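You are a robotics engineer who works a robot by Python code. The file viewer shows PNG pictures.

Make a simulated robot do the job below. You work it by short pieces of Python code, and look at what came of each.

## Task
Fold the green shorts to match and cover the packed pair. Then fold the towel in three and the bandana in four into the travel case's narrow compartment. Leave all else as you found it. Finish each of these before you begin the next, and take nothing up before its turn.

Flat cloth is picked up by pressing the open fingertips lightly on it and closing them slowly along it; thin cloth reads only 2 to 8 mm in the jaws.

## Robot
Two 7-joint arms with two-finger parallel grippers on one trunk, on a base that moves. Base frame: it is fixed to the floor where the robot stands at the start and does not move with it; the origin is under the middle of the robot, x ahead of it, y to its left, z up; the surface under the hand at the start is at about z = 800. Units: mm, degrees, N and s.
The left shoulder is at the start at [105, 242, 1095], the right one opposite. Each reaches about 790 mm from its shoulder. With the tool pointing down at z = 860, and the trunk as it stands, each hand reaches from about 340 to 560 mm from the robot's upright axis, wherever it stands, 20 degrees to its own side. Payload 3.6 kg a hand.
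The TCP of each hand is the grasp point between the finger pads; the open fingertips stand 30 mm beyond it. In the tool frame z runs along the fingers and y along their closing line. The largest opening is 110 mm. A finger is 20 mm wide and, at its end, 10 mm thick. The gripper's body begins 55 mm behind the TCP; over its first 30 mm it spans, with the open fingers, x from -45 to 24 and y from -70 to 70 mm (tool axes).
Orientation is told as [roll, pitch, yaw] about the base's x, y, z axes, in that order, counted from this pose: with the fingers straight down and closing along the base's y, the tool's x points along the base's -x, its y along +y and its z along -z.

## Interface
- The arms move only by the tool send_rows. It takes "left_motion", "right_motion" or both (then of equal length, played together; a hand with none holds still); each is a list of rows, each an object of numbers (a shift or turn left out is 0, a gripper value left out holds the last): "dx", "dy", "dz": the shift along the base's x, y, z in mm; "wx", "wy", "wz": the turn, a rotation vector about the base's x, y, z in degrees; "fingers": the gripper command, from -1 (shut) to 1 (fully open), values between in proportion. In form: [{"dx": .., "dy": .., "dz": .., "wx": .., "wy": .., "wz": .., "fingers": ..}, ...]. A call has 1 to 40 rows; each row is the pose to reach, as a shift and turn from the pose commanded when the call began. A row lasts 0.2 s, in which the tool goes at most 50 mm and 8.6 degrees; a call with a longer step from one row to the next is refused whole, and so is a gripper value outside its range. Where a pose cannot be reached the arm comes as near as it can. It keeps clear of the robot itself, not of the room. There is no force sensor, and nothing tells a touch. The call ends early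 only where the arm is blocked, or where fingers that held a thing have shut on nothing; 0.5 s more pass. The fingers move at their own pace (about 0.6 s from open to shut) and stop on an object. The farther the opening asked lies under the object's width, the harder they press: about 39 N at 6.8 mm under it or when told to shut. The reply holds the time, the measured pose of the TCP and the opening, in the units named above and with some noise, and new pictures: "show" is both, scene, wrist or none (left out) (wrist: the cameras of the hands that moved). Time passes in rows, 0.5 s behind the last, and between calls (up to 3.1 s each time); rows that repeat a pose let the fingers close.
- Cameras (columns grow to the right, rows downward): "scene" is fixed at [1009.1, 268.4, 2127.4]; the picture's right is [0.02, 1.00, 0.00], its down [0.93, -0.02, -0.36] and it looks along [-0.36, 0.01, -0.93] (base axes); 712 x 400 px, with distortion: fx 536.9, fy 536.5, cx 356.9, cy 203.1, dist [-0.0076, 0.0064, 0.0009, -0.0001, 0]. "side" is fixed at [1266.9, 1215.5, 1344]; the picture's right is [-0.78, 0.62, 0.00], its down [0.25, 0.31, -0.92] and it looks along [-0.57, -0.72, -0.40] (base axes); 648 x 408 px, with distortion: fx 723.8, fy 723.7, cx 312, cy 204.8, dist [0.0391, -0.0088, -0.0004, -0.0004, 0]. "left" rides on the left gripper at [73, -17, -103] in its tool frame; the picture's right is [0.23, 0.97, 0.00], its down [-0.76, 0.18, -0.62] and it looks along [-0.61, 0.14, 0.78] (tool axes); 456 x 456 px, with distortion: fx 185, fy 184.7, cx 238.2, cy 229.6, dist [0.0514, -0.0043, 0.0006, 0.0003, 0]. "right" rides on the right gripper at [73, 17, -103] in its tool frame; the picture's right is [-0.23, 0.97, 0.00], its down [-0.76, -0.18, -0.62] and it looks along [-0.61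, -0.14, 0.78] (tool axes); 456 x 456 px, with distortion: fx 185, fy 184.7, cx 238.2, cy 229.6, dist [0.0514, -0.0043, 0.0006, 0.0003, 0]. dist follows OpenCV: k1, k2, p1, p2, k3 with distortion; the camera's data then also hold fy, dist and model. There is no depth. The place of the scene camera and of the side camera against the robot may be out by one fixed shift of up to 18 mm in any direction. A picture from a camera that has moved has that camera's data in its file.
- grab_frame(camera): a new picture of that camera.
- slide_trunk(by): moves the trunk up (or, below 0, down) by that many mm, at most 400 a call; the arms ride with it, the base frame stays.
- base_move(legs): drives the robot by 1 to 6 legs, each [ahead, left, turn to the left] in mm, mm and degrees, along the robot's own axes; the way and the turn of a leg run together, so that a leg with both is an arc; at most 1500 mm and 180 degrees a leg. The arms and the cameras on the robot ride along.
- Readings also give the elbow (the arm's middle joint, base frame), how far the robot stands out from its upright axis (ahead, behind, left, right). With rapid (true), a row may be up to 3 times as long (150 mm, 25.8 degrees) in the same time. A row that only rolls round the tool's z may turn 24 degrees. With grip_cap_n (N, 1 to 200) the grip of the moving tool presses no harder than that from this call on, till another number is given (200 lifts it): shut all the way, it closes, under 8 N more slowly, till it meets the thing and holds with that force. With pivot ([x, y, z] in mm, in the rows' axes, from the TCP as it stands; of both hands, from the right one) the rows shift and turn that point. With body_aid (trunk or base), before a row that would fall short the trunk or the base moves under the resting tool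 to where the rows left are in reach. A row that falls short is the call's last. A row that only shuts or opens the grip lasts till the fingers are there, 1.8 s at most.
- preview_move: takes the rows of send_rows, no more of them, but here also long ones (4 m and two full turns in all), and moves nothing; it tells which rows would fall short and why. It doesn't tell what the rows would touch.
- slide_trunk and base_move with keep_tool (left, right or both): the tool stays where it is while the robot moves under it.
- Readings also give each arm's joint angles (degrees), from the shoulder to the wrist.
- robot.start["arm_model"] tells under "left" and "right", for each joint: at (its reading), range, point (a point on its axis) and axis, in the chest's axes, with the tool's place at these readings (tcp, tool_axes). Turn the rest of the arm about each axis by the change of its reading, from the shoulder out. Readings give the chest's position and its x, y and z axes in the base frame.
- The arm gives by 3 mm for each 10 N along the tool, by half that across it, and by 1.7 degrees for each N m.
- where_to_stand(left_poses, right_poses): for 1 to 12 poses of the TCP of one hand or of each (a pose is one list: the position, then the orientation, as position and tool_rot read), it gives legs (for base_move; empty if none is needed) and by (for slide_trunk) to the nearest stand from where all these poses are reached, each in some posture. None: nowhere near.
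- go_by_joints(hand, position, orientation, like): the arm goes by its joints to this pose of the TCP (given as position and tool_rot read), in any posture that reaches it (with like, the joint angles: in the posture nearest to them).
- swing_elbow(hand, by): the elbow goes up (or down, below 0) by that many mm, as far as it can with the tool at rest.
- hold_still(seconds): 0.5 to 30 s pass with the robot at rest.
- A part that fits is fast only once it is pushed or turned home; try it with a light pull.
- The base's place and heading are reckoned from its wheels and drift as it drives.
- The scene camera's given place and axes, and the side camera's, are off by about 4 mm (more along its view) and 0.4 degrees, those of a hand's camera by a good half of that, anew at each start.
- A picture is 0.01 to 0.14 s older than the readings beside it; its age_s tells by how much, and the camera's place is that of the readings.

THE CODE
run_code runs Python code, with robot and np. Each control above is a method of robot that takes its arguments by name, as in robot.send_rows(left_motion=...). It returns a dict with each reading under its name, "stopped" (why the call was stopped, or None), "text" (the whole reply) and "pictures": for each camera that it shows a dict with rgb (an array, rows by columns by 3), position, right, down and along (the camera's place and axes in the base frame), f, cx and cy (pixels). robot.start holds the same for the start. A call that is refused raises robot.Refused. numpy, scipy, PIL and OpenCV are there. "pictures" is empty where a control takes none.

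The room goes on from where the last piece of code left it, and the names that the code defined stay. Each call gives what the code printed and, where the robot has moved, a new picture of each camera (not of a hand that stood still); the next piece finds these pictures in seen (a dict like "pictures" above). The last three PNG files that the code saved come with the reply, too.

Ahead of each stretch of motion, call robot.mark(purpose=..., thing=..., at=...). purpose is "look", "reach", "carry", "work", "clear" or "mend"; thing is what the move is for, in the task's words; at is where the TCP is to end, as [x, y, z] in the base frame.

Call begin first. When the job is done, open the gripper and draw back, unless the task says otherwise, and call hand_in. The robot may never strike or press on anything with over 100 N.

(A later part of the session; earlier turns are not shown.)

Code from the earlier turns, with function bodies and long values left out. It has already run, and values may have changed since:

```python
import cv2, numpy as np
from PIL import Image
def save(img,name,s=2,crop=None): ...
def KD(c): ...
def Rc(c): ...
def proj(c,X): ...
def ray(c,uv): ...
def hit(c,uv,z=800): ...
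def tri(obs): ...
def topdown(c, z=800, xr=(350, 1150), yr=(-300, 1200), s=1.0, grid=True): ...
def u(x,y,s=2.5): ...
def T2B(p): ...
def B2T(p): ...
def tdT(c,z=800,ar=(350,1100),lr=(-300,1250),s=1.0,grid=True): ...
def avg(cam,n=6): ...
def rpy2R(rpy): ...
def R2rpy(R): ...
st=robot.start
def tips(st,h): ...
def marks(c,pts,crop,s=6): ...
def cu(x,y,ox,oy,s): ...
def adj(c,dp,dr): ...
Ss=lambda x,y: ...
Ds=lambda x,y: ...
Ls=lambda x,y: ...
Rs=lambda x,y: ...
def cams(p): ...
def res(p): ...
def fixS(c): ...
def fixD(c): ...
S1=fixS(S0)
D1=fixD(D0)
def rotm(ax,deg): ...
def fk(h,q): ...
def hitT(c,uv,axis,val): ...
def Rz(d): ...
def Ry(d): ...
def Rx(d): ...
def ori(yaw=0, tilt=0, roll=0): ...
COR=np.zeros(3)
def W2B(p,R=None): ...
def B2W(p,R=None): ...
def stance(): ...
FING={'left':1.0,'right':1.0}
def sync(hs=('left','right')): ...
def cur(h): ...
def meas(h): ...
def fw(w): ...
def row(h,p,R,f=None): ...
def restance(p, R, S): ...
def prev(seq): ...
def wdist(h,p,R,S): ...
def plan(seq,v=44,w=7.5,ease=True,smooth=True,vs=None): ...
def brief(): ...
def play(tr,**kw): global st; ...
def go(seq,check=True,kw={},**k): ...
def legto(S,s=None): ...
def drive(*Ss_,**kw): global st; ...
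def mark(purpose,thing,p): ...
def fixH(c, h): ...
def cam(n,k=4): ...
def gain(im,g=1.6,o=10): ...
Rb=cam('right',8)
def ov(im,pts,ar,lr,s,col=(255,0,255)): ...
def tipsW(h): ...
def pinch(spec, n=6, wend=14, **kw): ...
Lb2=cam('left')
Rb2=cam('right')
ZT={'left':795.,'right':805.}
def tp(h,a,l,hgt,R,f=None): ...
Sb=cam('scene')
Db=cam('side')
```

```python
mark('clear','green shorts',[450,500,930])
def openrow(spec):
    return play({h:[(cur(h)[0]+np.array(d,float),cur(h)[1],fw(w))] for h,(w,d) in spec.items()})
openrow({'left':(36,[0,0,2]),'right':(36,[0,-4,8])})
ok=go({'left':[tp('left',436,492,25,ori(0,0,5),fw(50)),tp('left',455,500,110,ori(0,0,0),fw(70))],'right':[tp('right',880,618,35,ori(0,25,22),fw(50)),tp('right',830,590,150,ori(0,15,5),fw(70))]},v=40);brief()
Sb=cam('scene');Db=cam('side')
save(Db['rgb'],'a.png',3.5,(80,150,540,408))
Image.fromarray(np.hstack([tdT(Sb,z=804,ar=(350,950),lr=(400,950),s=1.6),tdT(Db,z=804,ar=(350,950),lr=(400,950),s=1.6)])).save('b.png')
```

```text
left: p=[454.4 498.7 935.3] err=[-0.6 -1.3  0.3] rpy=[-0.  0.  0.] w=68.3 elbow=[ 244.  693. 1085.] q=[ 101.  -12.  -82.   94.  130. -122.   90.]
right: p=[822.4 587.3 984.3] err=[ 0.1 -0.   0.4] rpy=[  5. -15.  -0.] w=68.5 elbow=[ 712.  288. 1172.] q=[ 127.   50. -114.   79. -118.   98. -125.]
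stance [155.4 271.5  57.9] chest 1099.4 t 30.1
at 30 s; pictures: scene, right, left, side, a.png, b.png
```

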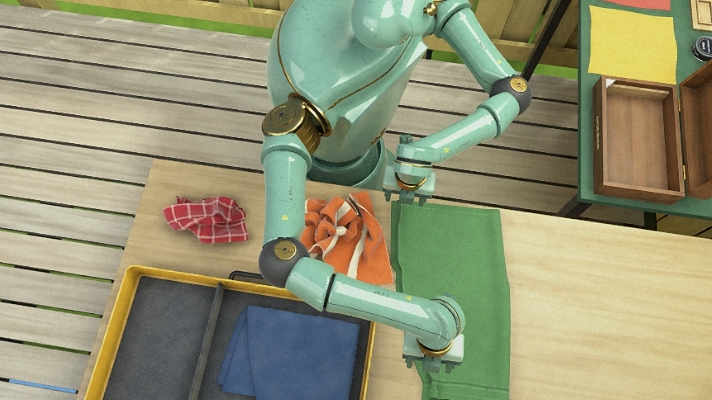

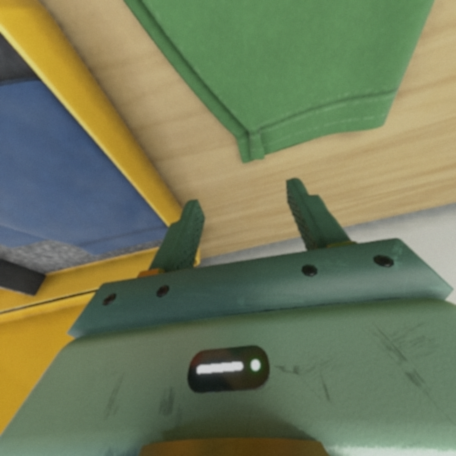

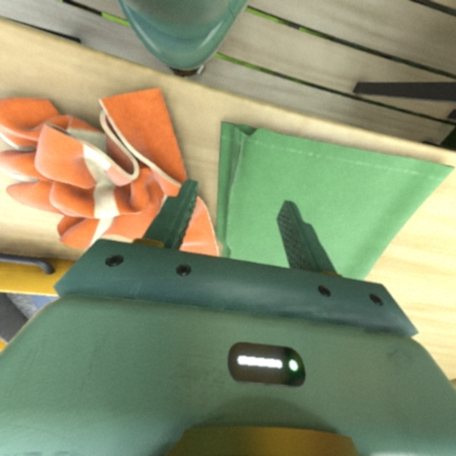

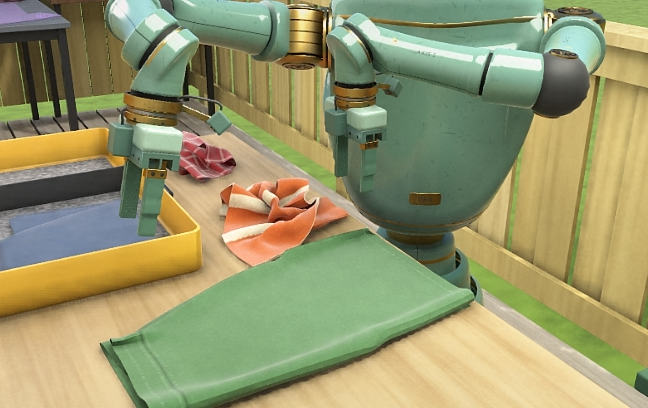

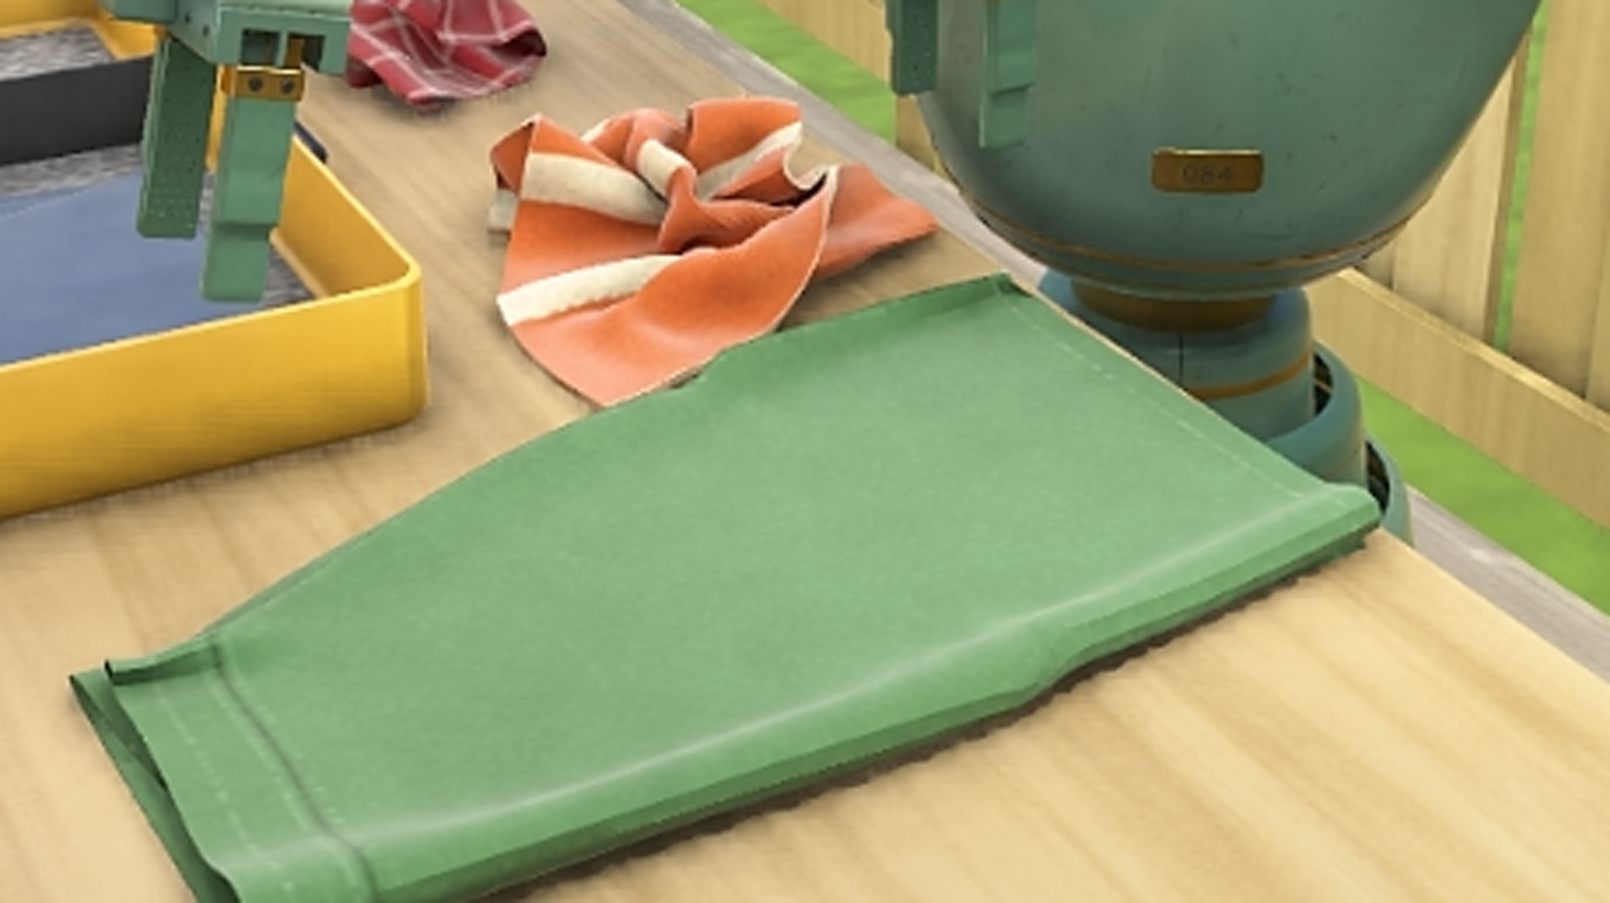

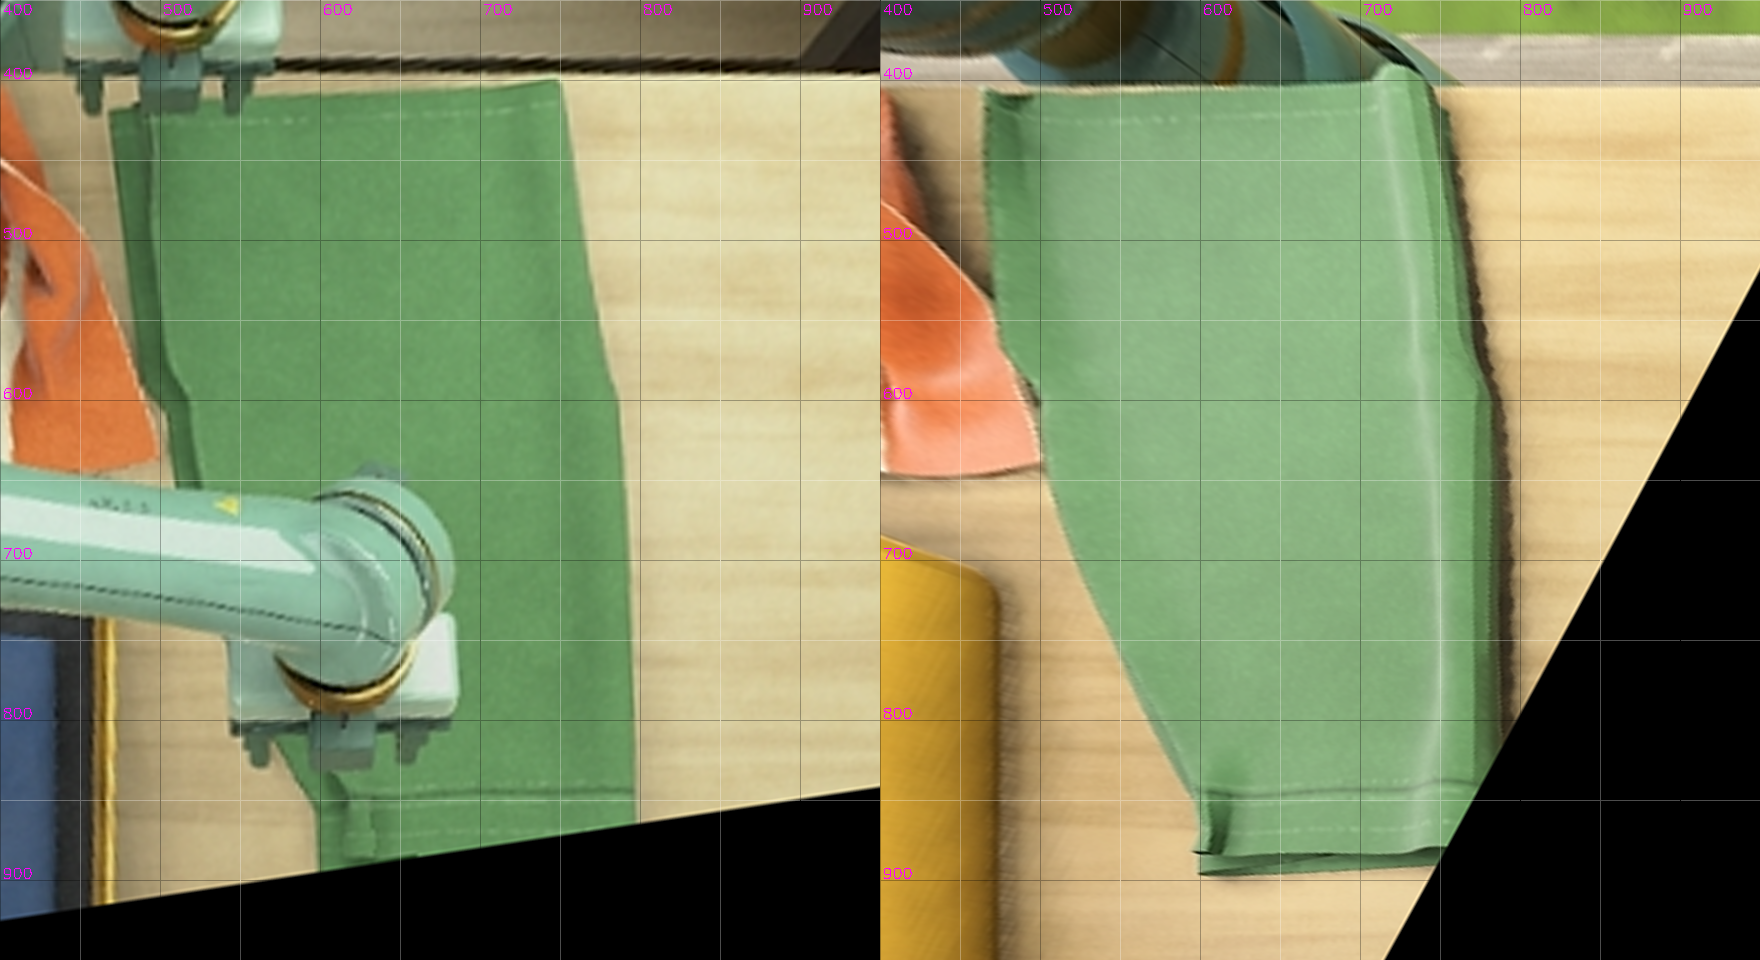

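```python
Lb2=cam('left',8);Rb2=cam('right',8)
save(Lb2['rgb'],'a.png',5,(0,70,320,270));save(gain(Rb2['rgb'],1.4),'b.png',5,(120,0,440,200))
Image.fromarray(tdT(Lb2,z=797,ar=(370,700),lr=(150,850),s=2.5)).save('c.png')
Ltow=Lb2
```

```text
at 30 s; pictures: a.png, b.png, c.png
```

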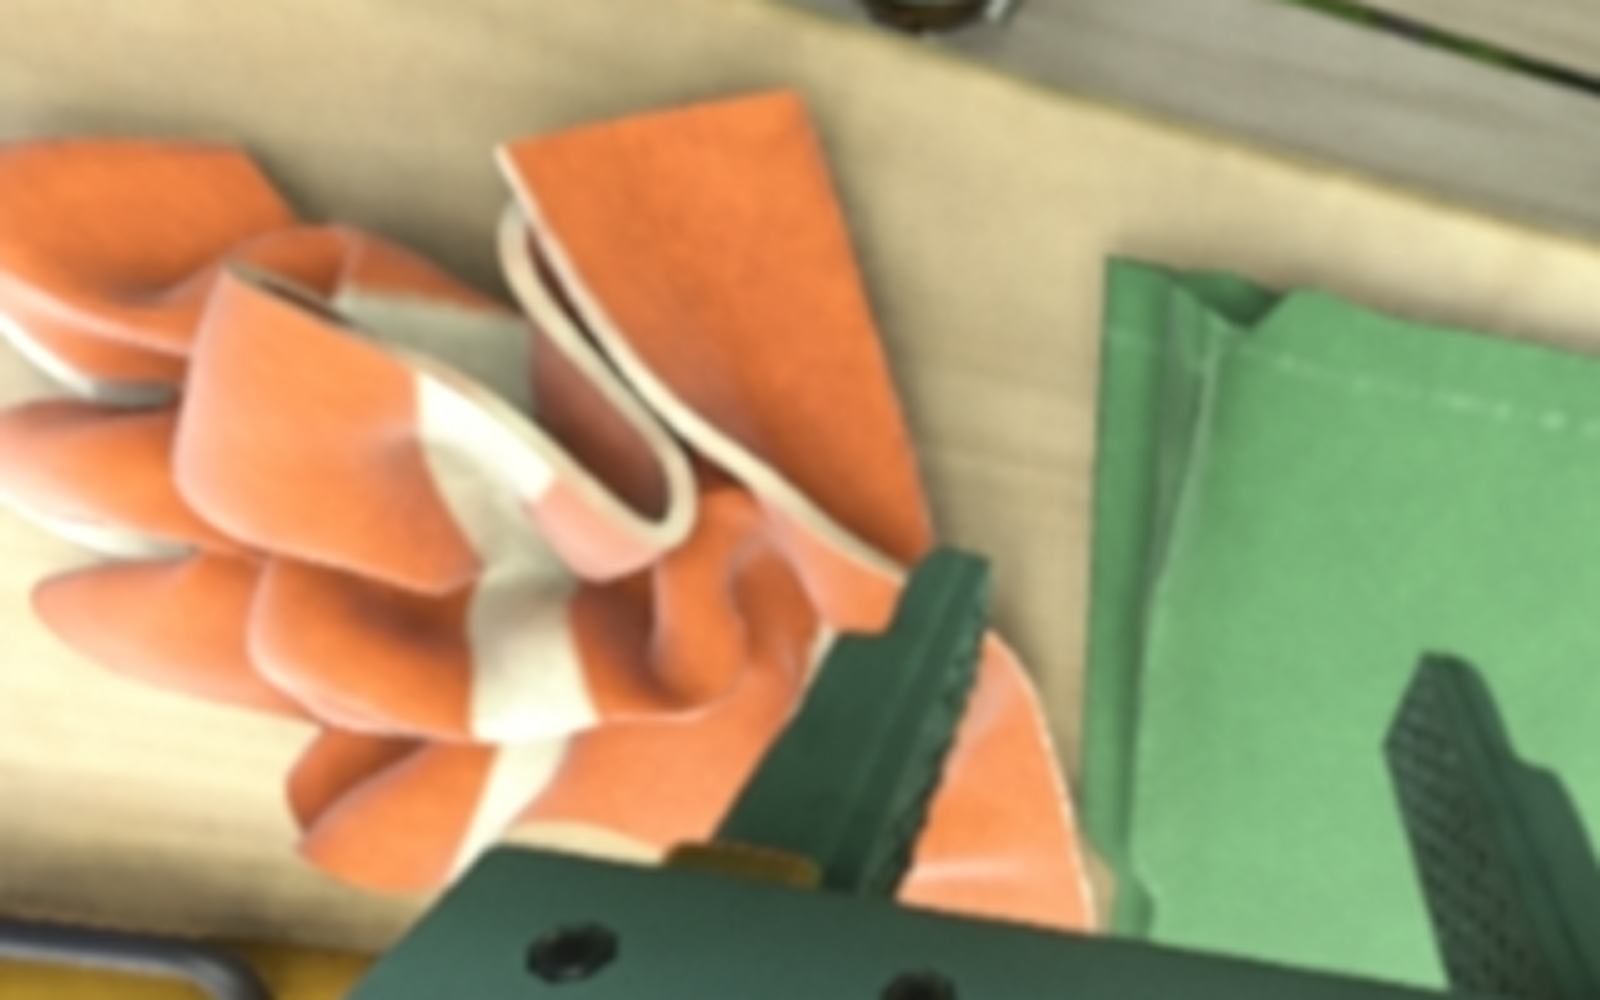

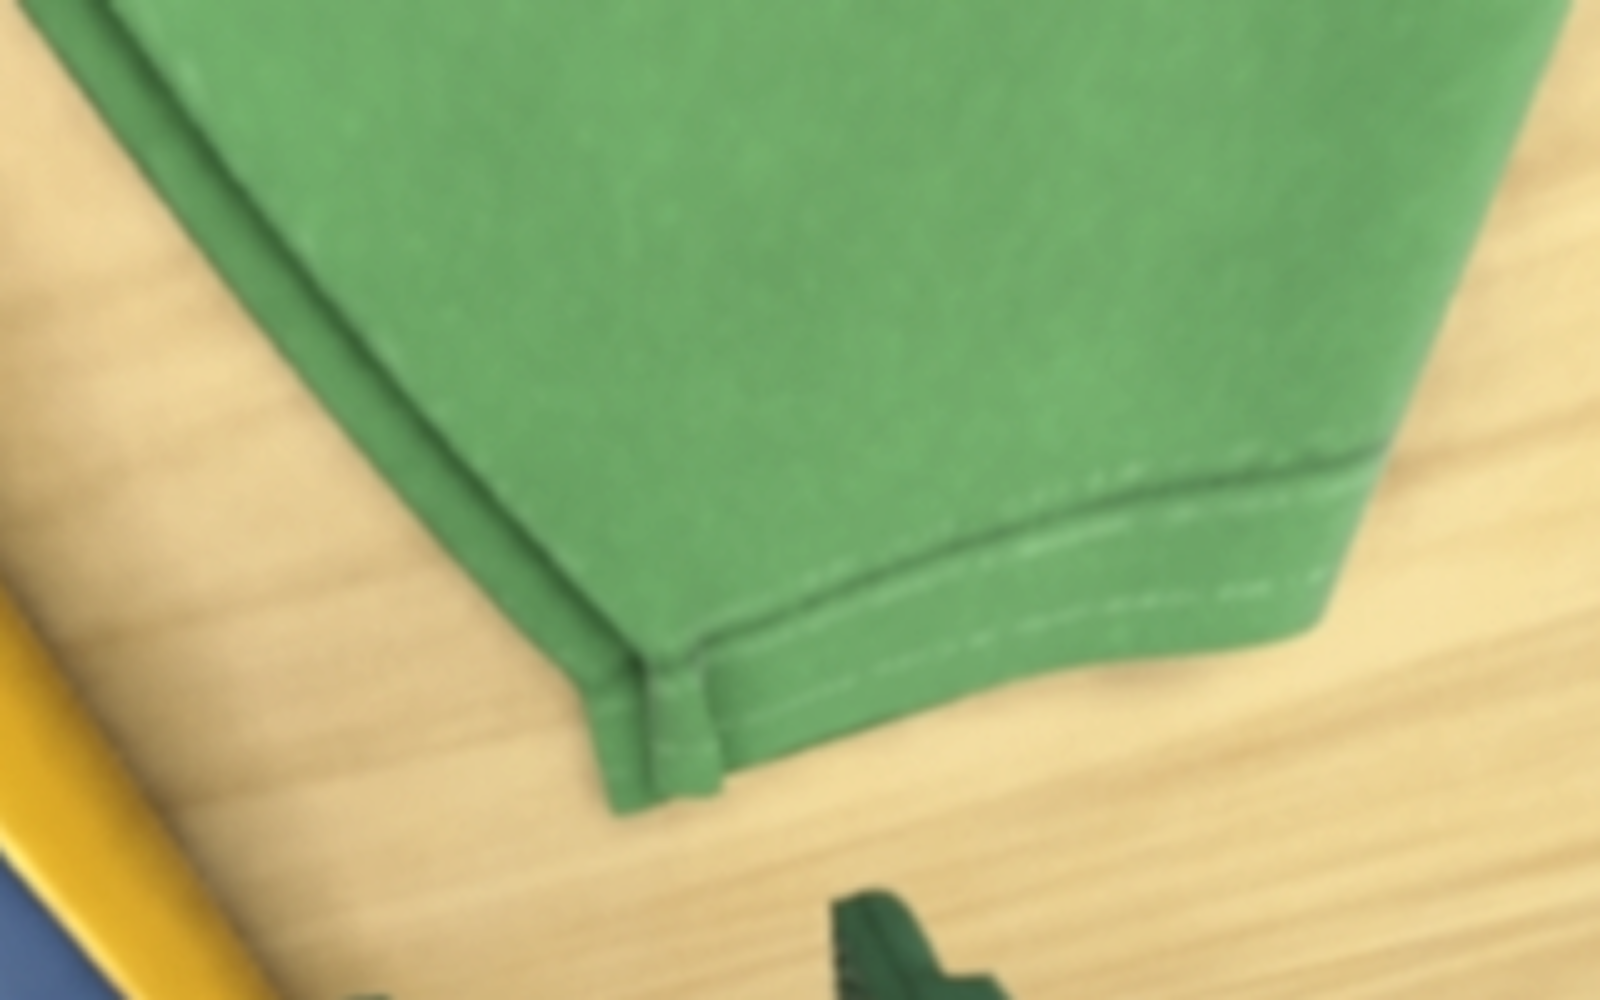

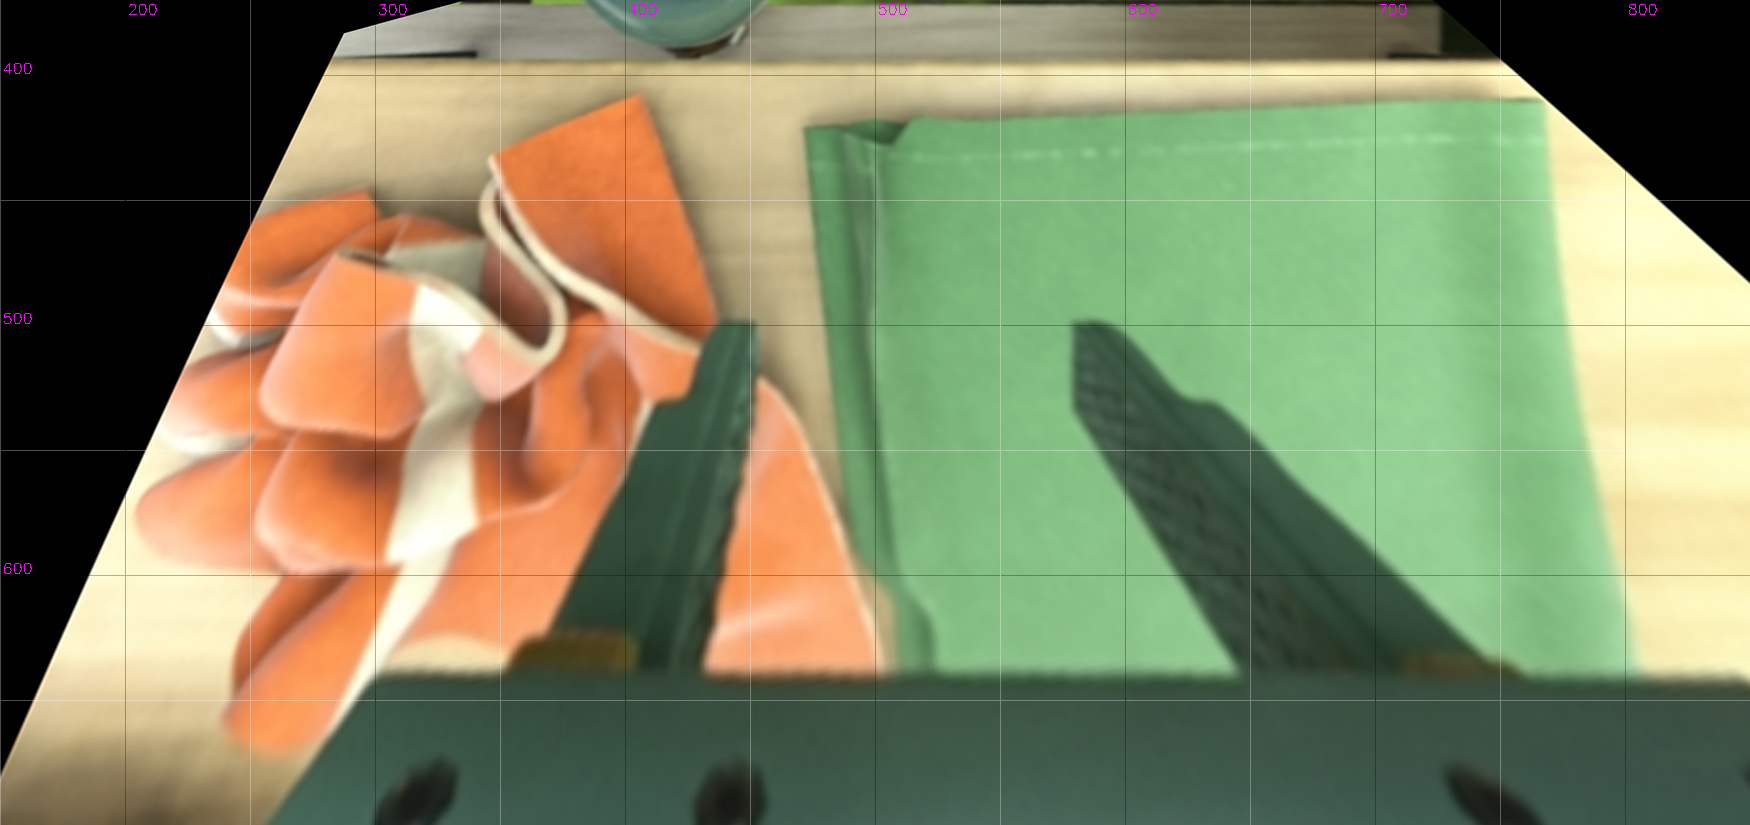

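```python
print('plate',tri([(S1,u(624,232)),(D1,u(878,340))]))
# lid rim from the earlier right-hand picture (3.5x): left rim and right rim
for pts,lv in (([(1262,435),(1330,640),(1395,825)],465),([(298,775),(298,900),(300,1040)],-130)):
    print(hitT(Rb,[cu(x,y,0,0,3.5) for x,y in pts],1,lv).round())
def oc(h,tilt=0):  # closing along 'ahead', camera outward, fingers tilted ahead
    return Ry(-tilt)@ori(-90 if h=='left' else 90)
SC=(150,600,0);SD=(175,290,0)
seq={}
for h,l1,l2 in (('left',750,395),('right',540,185)):
    seq[h]=[restance(*x) for x in [(np.array([614,l1,960.]),oc(h),SC),(np.array([614,l1,830.]),oc(h),SC),(np.array([700,l1-45,1150.]),oc(h,25),SC)]]
    for a,hg,t in ((1005,300,62),(1005,255,62),(900,140,45),(775,25,22)):
        p,R,_=tp(h,a,l2,hg,oc(h,t));seq[h].append(restance(p,R,SD));print(h,wdist(h,p,R,SD))
print(prev(seq))
```

```text
plate (array([1.693e+02, 5.000e-01, 8.147e+02]), [6.1, 6.1])
[[1087.  465.  881.]
 [1096.  465.  976.]
 [1105.  465. 1052.]]
[[1063. -130.  891.]
 [1071. -130.  977.]
 [1082. -130. 1066.]]
left (556, array([ 636.,  105., 1198.]))
left (549, array([ 636.,  105., 1153.]))
left (482, array([ 569.,  105., 1091.]))
left (439, array([ 518.,  105., 1024.]))
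right (558, array([ 636., -105., 1208.]))
right (550, array([ 636., -105., 1163.]))
right (482, array([ 569., -105., 1101.]))
right (437, array([ 518., -105., 1034.]))
right hand would fall short: row 1, 2, 3, 4, 5, 6, 7 (row 1: joint 7 at its end (1 is at the shoulder); short by 153.0 mm and 61.0 degrees; another posture of the arm reaches the last pose; with body_aid the robot looks for a place from which the rows are in reach)
at 30 s; pictures: scene, side
```

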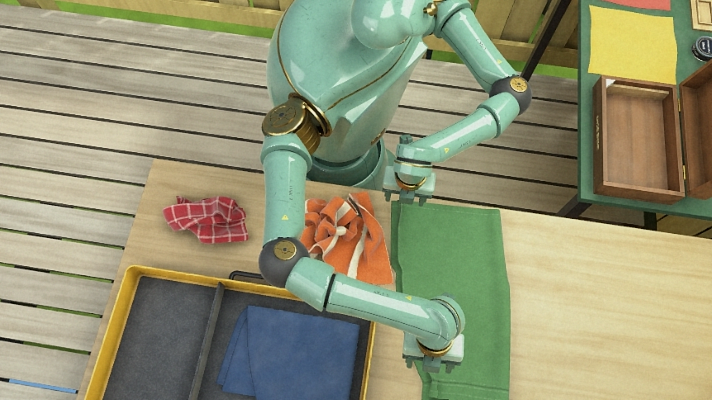

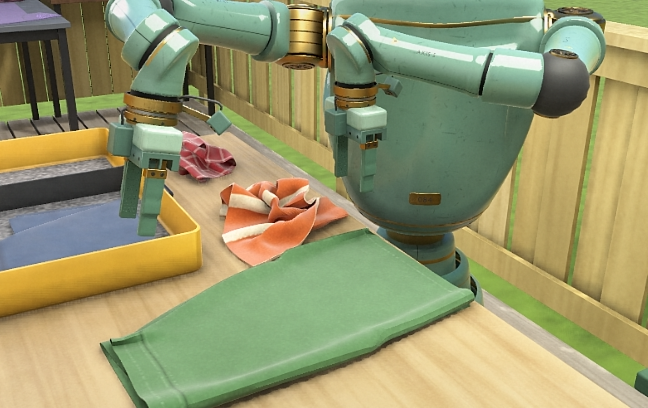

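```python
def oc(h,tilt=0): return Ry(-tilt)@ori(-90)
seq={}
for h,l1,l2 in (('left',750,395),('right',540,185)):
    seq[h]=[restance(*x) for x in [(np.array([614,l1,960.]),oc(h),SC),(np.array([614,l1,830.]),oc(h),SC),(np.array([700,l1-45,1150.]),oc(h,25),SC)]]
    for a,hg,t in ((1005,300,62),(1005,255,62),(900,140,45),(775,25,22)):
        p,R,_=tp(h,a,l2,hg,oc(h,t));seq[h].append(restance(p,R,SD))
print(prev(seq))
```

```text
every row is in reach
at 30 s; pictures: scene, side
```

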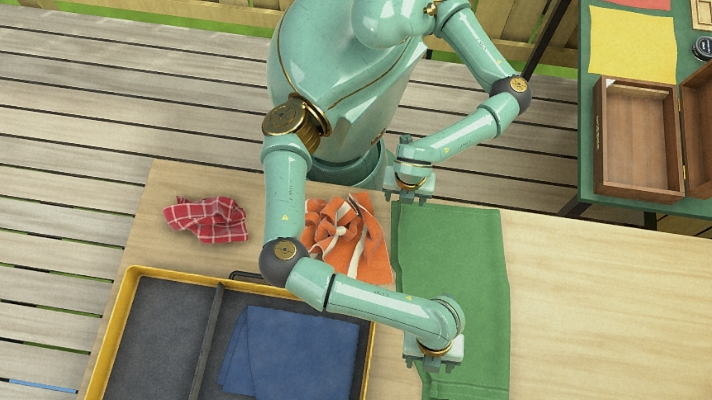

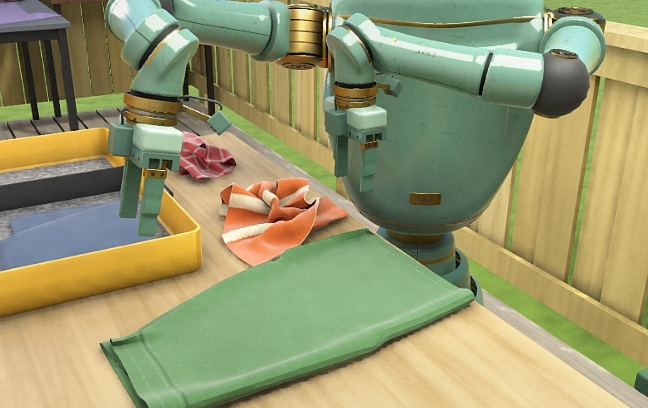

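```python
mark('reach','green shorts, at the crotch line',[614,750,830])
l=restance([614,750,950.],oc('left'),SC);r=restance([614,540,960.],oc('right'),SC)
ok=go({'left':[(l[0],l[1],fw(80))],'right':[(r[0],r[1],fw(80))]})
if ok: drive(SC)
brief()
Sb=cam('scene');Lb2=cam('left');Rb2=cam('right')
Image.fromarray(np.hstack([tdT(Lb2,z=797,ar=(350,950),lr=(400,900),s=1.6),tdT(Rb2,z=804,ar=(350,950),lr=(200,700),s=1.6)])).save('a.png')
Image.fromarray(marks(Sb,[T2B(B2W(x)) for x in tips(st,'left')+tips(st,'right')],(350,180,600,400),4)).save('c.png')
```

```text
left: p=[603.8 774.1 950.3] err=[0. 0. 0.] rpy=[  0.  -0. -87.] w=80.3 elbow=[ 496. 1031. 1058.] q=[  94.   38.  -69.  115.  140. -135.   37.]
right: p=[615.8 563.6 960.3] err=[0. 0. 0.] rpy=[ -0.  -0. -87.] w=80.5 elbow=[ 558.  280. 1161.] q=[ 117.   24.  -95.  106. -111.  105.  -42.]
stance [149.6 604.5   2.5] chest 1098.8 t 36.2
at 36 s; pictures: scene, right, left, side, a.png, c.png
```

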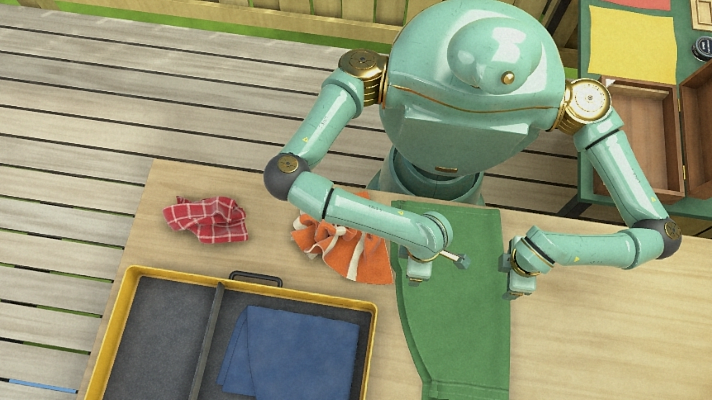

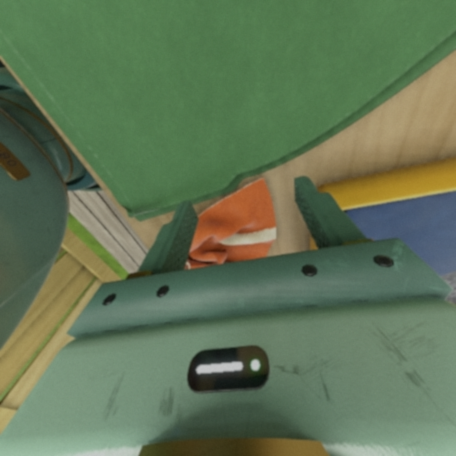

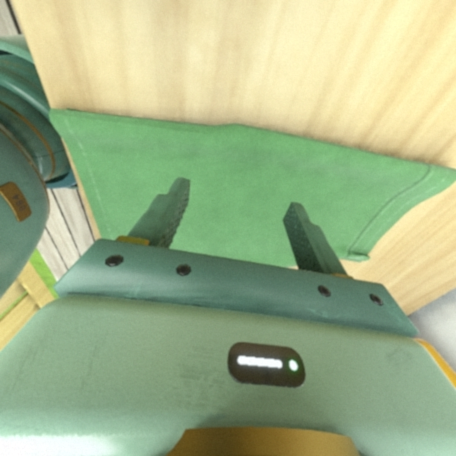

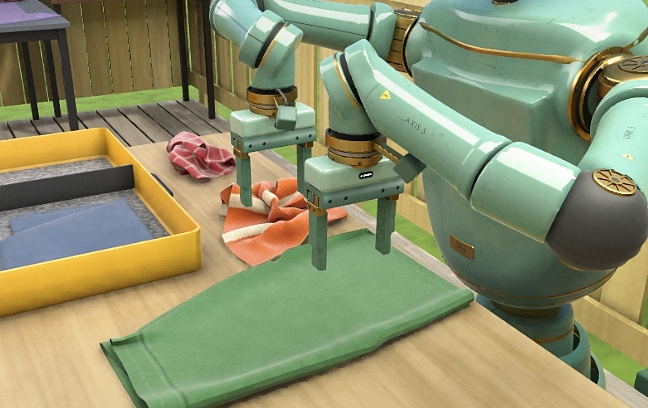

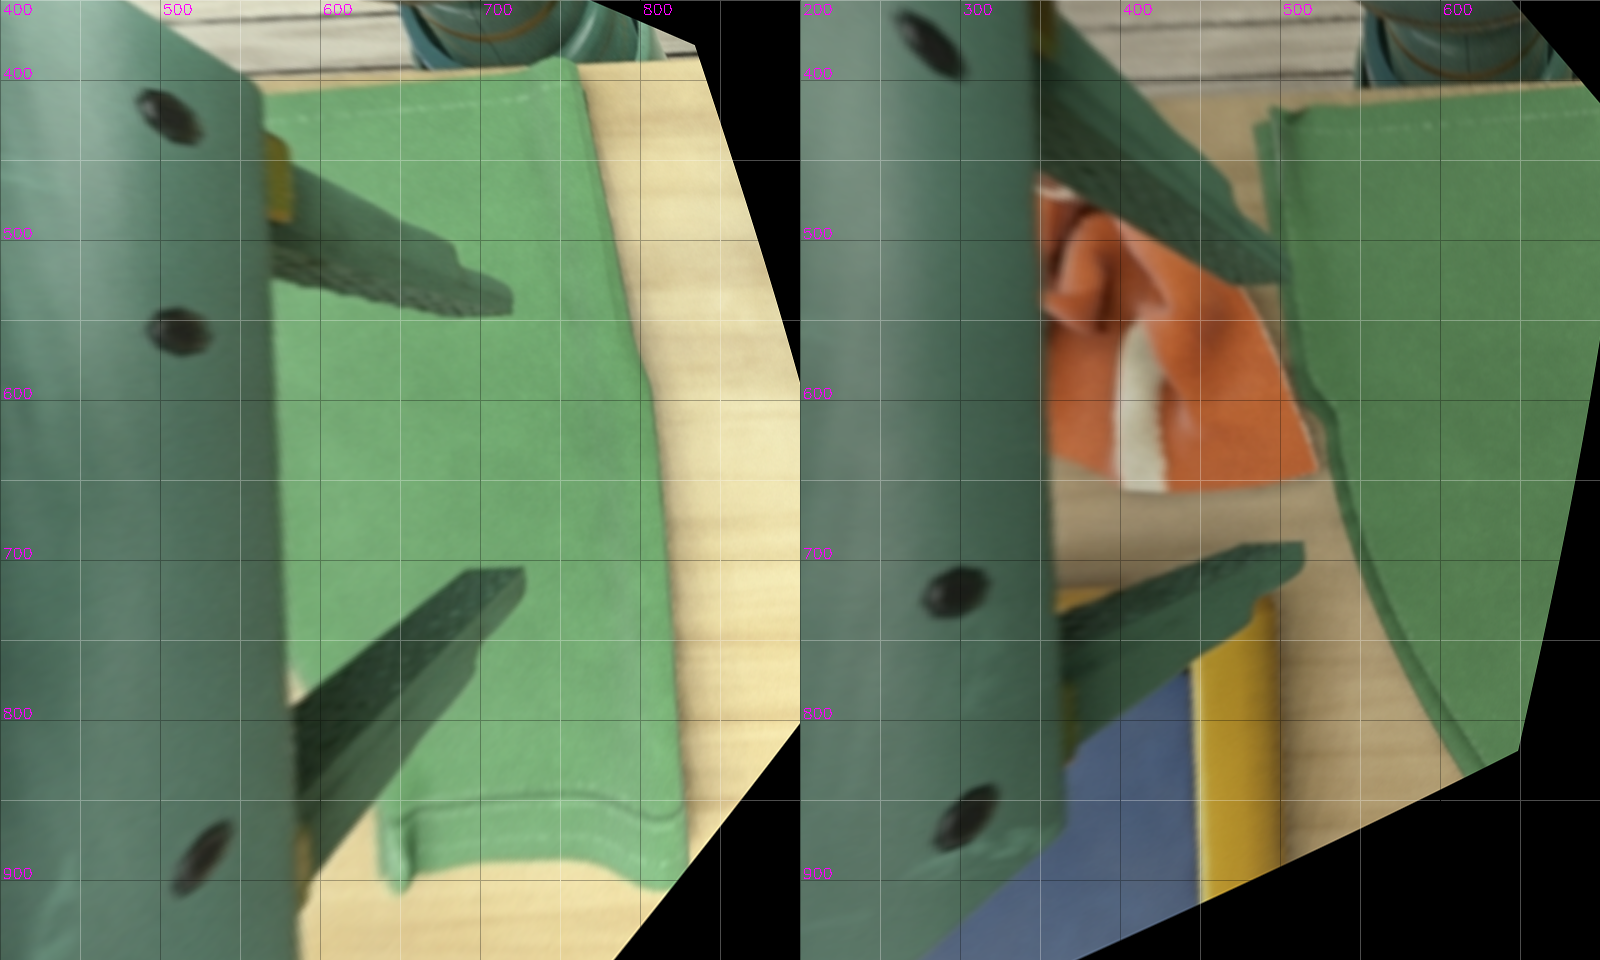

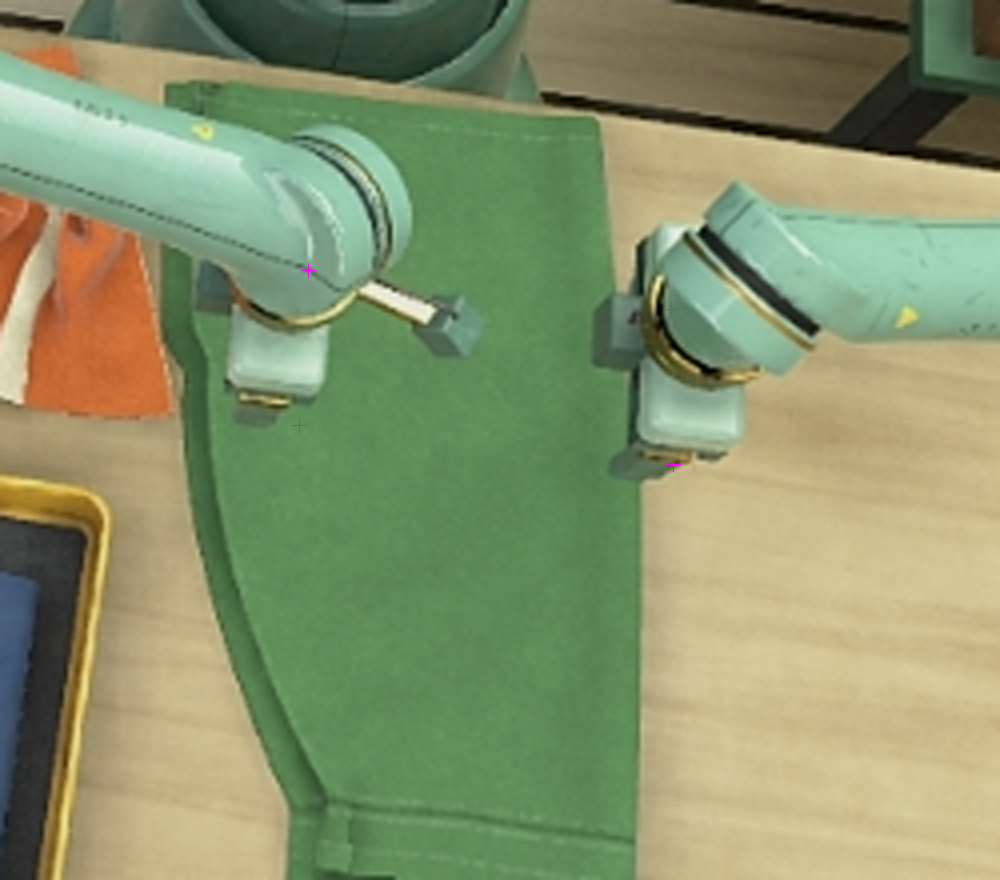

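```python
def recor(pairs):
    E=np.array([p[0] for p in pairs],float);T=np.array([p[1] for p in pairs],float)
    e=E-E.mean(0);t=T-T.mean(0);th=np.degrees(np.arctan2((e[:,0]*t[:,1]-e[:,1]*t[:,0]).sum(),(e*t).sum()))
    Q=Rz(th)[:2,:2];d=T.mean(0)-Q@E.mean(0)
    COR[:2]=Q@COR[:2]+d;COR[2]+=th
    print('dtheta',round(th,2),'resid',(E@Q.T+d-T).round(1).tolist(),'COR',COR.round(2))
recor([((644,523),(637,499)),((429,484),(421,470)),((590,806),(598,786)),((897,637),(897,600)),((388,835),(395,822)),((410,420),(396,408))])
mark('reach','green shorts, at the crotch line',[613,750,830])
ok=go({'left':[([612,750,862],oc('left'))],'right':[([616,541,866],oc('right'))]});brief()
Lb2=cam('left');Rb2=cam('right')
ar=(450,780);a=ov(tdT(Lb2,z=805,ar=ar,lr=(650,900),s=3),tipsW('left'),ar,(650,900),3);b=ov(tdT(Rb2,z=808,ar=ar,lr=(420,670),s=3),tipsW('right'),ar,(420,670),3)
Image.fromarray(np.hstack([b,a])).save('a.png')
```

```text
dtheta -2.82 resid [[-0.1, -0.0], [-0.7, 0.6], [-1.1, -1.7], [-1.8, 0.4], [1.6, 1.2], [2.1, -0.4]] COR [-21.31   2.76  -0.97]
left: p=[611.9 750.6 861.7] err=[-0.1  0.6 -0.3] rpy=[  0.  -0. -90.] w=80.3 elbow=[ 496. 1008.  986.] q=[  77.   36.  -66.  114.  122. -133.   30.]
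right: p=[616.4 541.6 865.1] err=[ 0.4  0.6 -0.9] rpy=[ -0.  -0. -90.] w=80.5 elbow=[ 549.  265. 1106.] q=[ 107.   23. -101.  106. -119.   96.  -37.]
stance [ 1.471e+02  6.047e+02 -3.000e-01] chest 1098.9 t 37.4
at 37 s; pictures: scene, right, left, side, a.png
```

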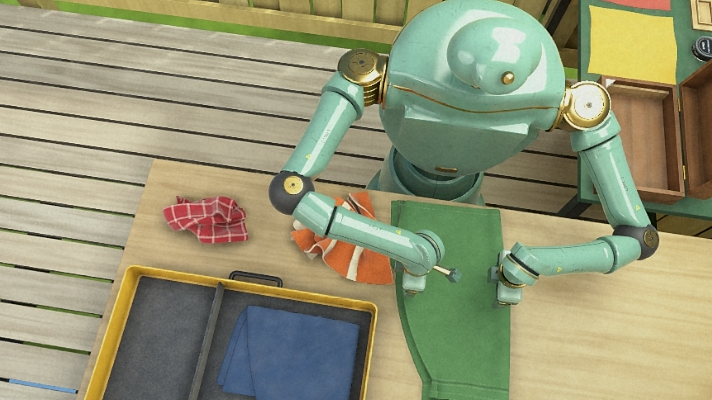

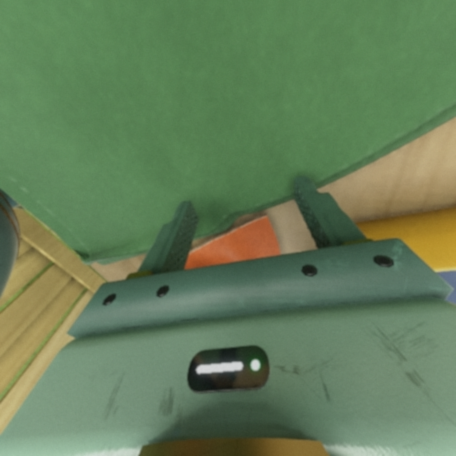

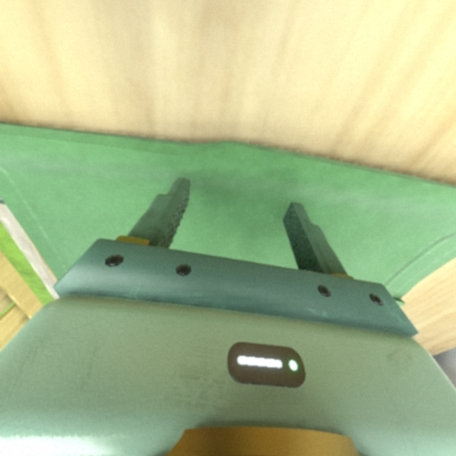

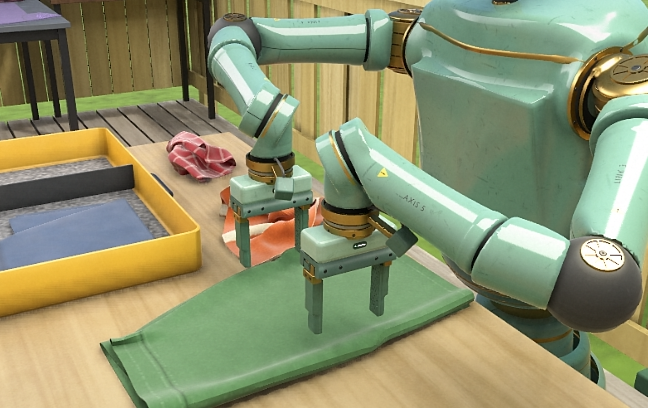

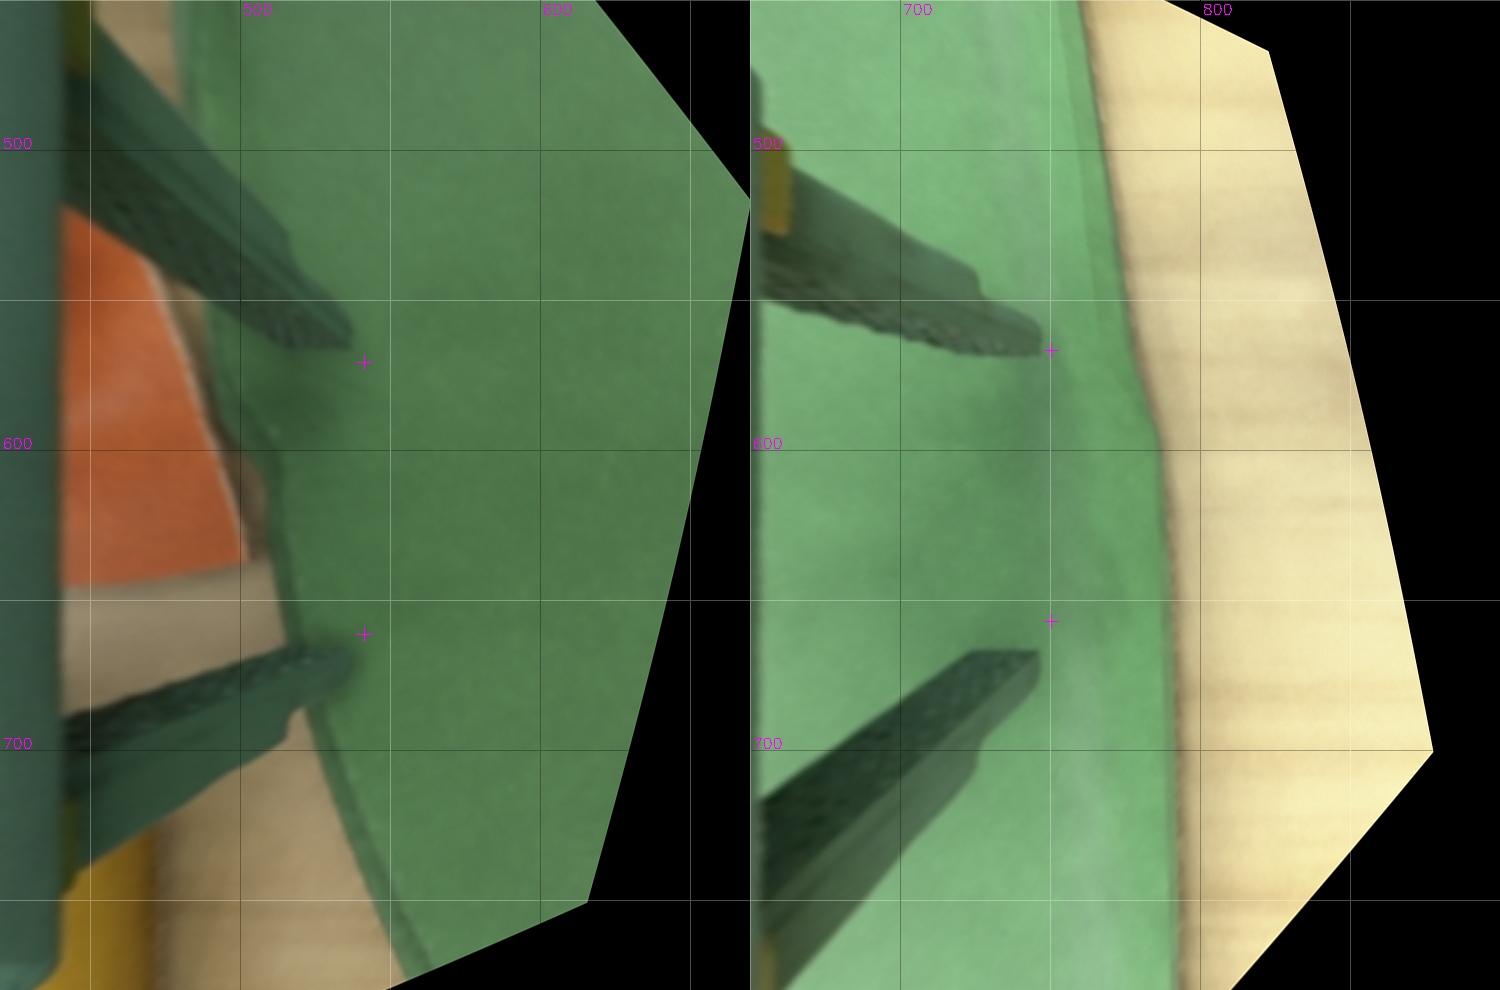

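```python
np.set_printoptions(suppress=True,linewidth=200)
ok=go({'left':[([609,751,829],None)],'right':[([617,542,835],None)]},v=14);brief()
```

```text
left: p=[609.4 750.5 831. ] err=[ 0.4 -0.5  2. ] rpy=[ -0.  -0. -90.] w=80.2 elbow=[ 487. 1007.  963.] q=[  72.   36.  -65.  114.  116. -130.   27.]
right: p=[617.1 541.9 836.8] err=[ 0.1 -0.1  1.8] rpy=[  0.   0. -90.] w=79.4 elbow=[ 549.  267. 1089.] q=[ 104.   23. -102.  104. -121.   93.  -36.]
stance [147.1 604.7  -0.3] chest 1099.0 t 39.1
at 39 s; pictures: scene, right, left, side
```

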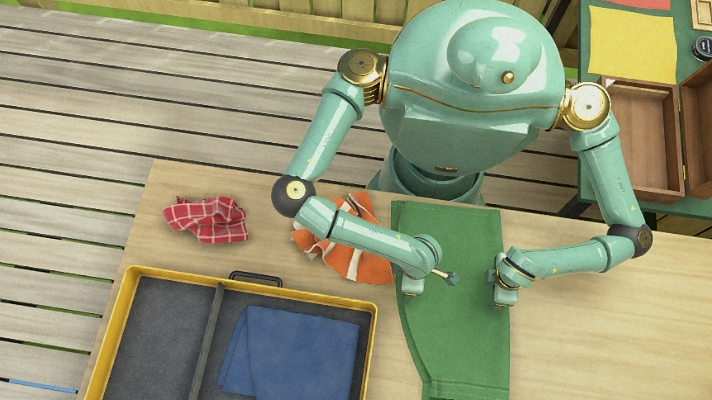

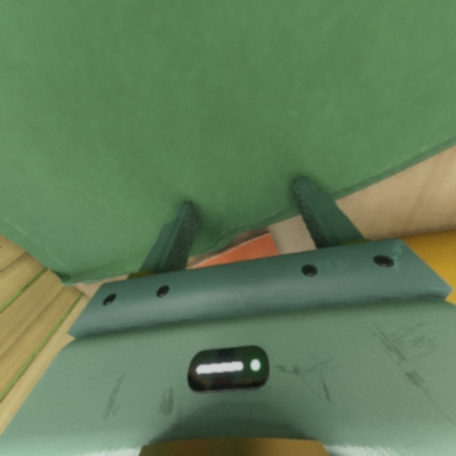

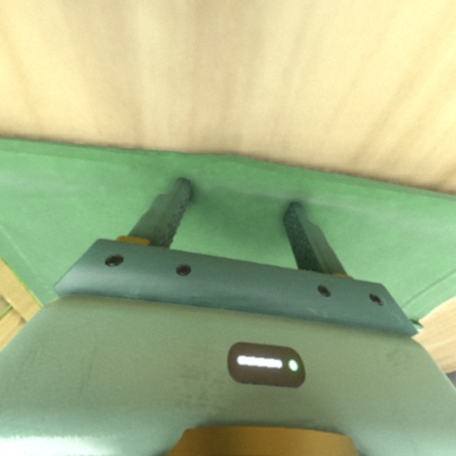

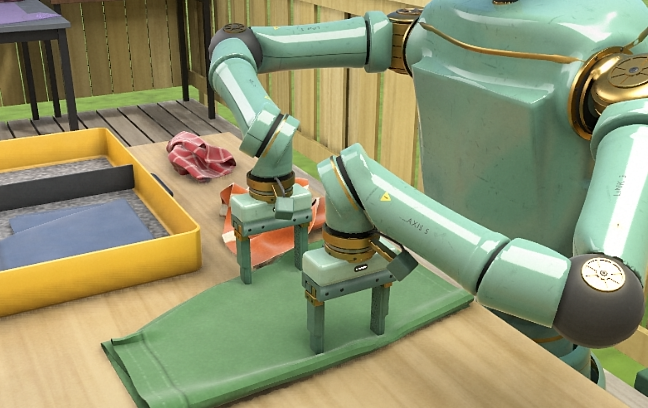

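```python
def pinch(spec,n=6,wend=14,dz=0,**kw):
    tr={}
    for h,sh in spec.items():
        p,R=cur(h);p=p+np.array([0,0,dz]);w0=(FING[h]+1)*55;y=R[:,1].copy();y[2]=0
        ws=list(np.linspace(w0,wend,n+1)[1:])
        tr[h]=[(p+y*sh*(w0-w)/(w0-4),R,fw(w)) for w in ws]+[(p+y*sh,R,-1.0)]*2
    return play(tr,**kw)
mark('work','green shorts: pinch the cross fold',[609,751,829])
pinch({'left':0,'right':0},n=10,wend=20,dz=-1);brief()
save(cam('left')['rgb'],'a.png',4,(100,100,380,280));save(gain(cam('right')['rgb'],1.3),'b.png',4,(100,100,380,280))
save(cam('side')['rgb'],'c.png',3.5,(80,150,540,408))
```

```text
left: p=[608.3 750.7 831.1] err=[-0.7 -0.3  3.1] rpy=[  0.  -0. -90.] w=9.0 elbow=[ 485. 1008.  963.] q=[  72.   36.  -65.  114.  115. -130.   27.]
right: p=[617.1 542.1 837.8] err=[0.1 0.1 3.8] rpy=[  0.   0. -90.] w=10.4 elbow=[ 549.  266. 1089.] q=[ 104.   23. -102.  105. -121.   93.  -36.]
stance [147.1 604.7  -0.3] chest 1098.8 t 43.3
at 43 s; pictures: scene, right, left, side, a.png, b.png, c.png
```

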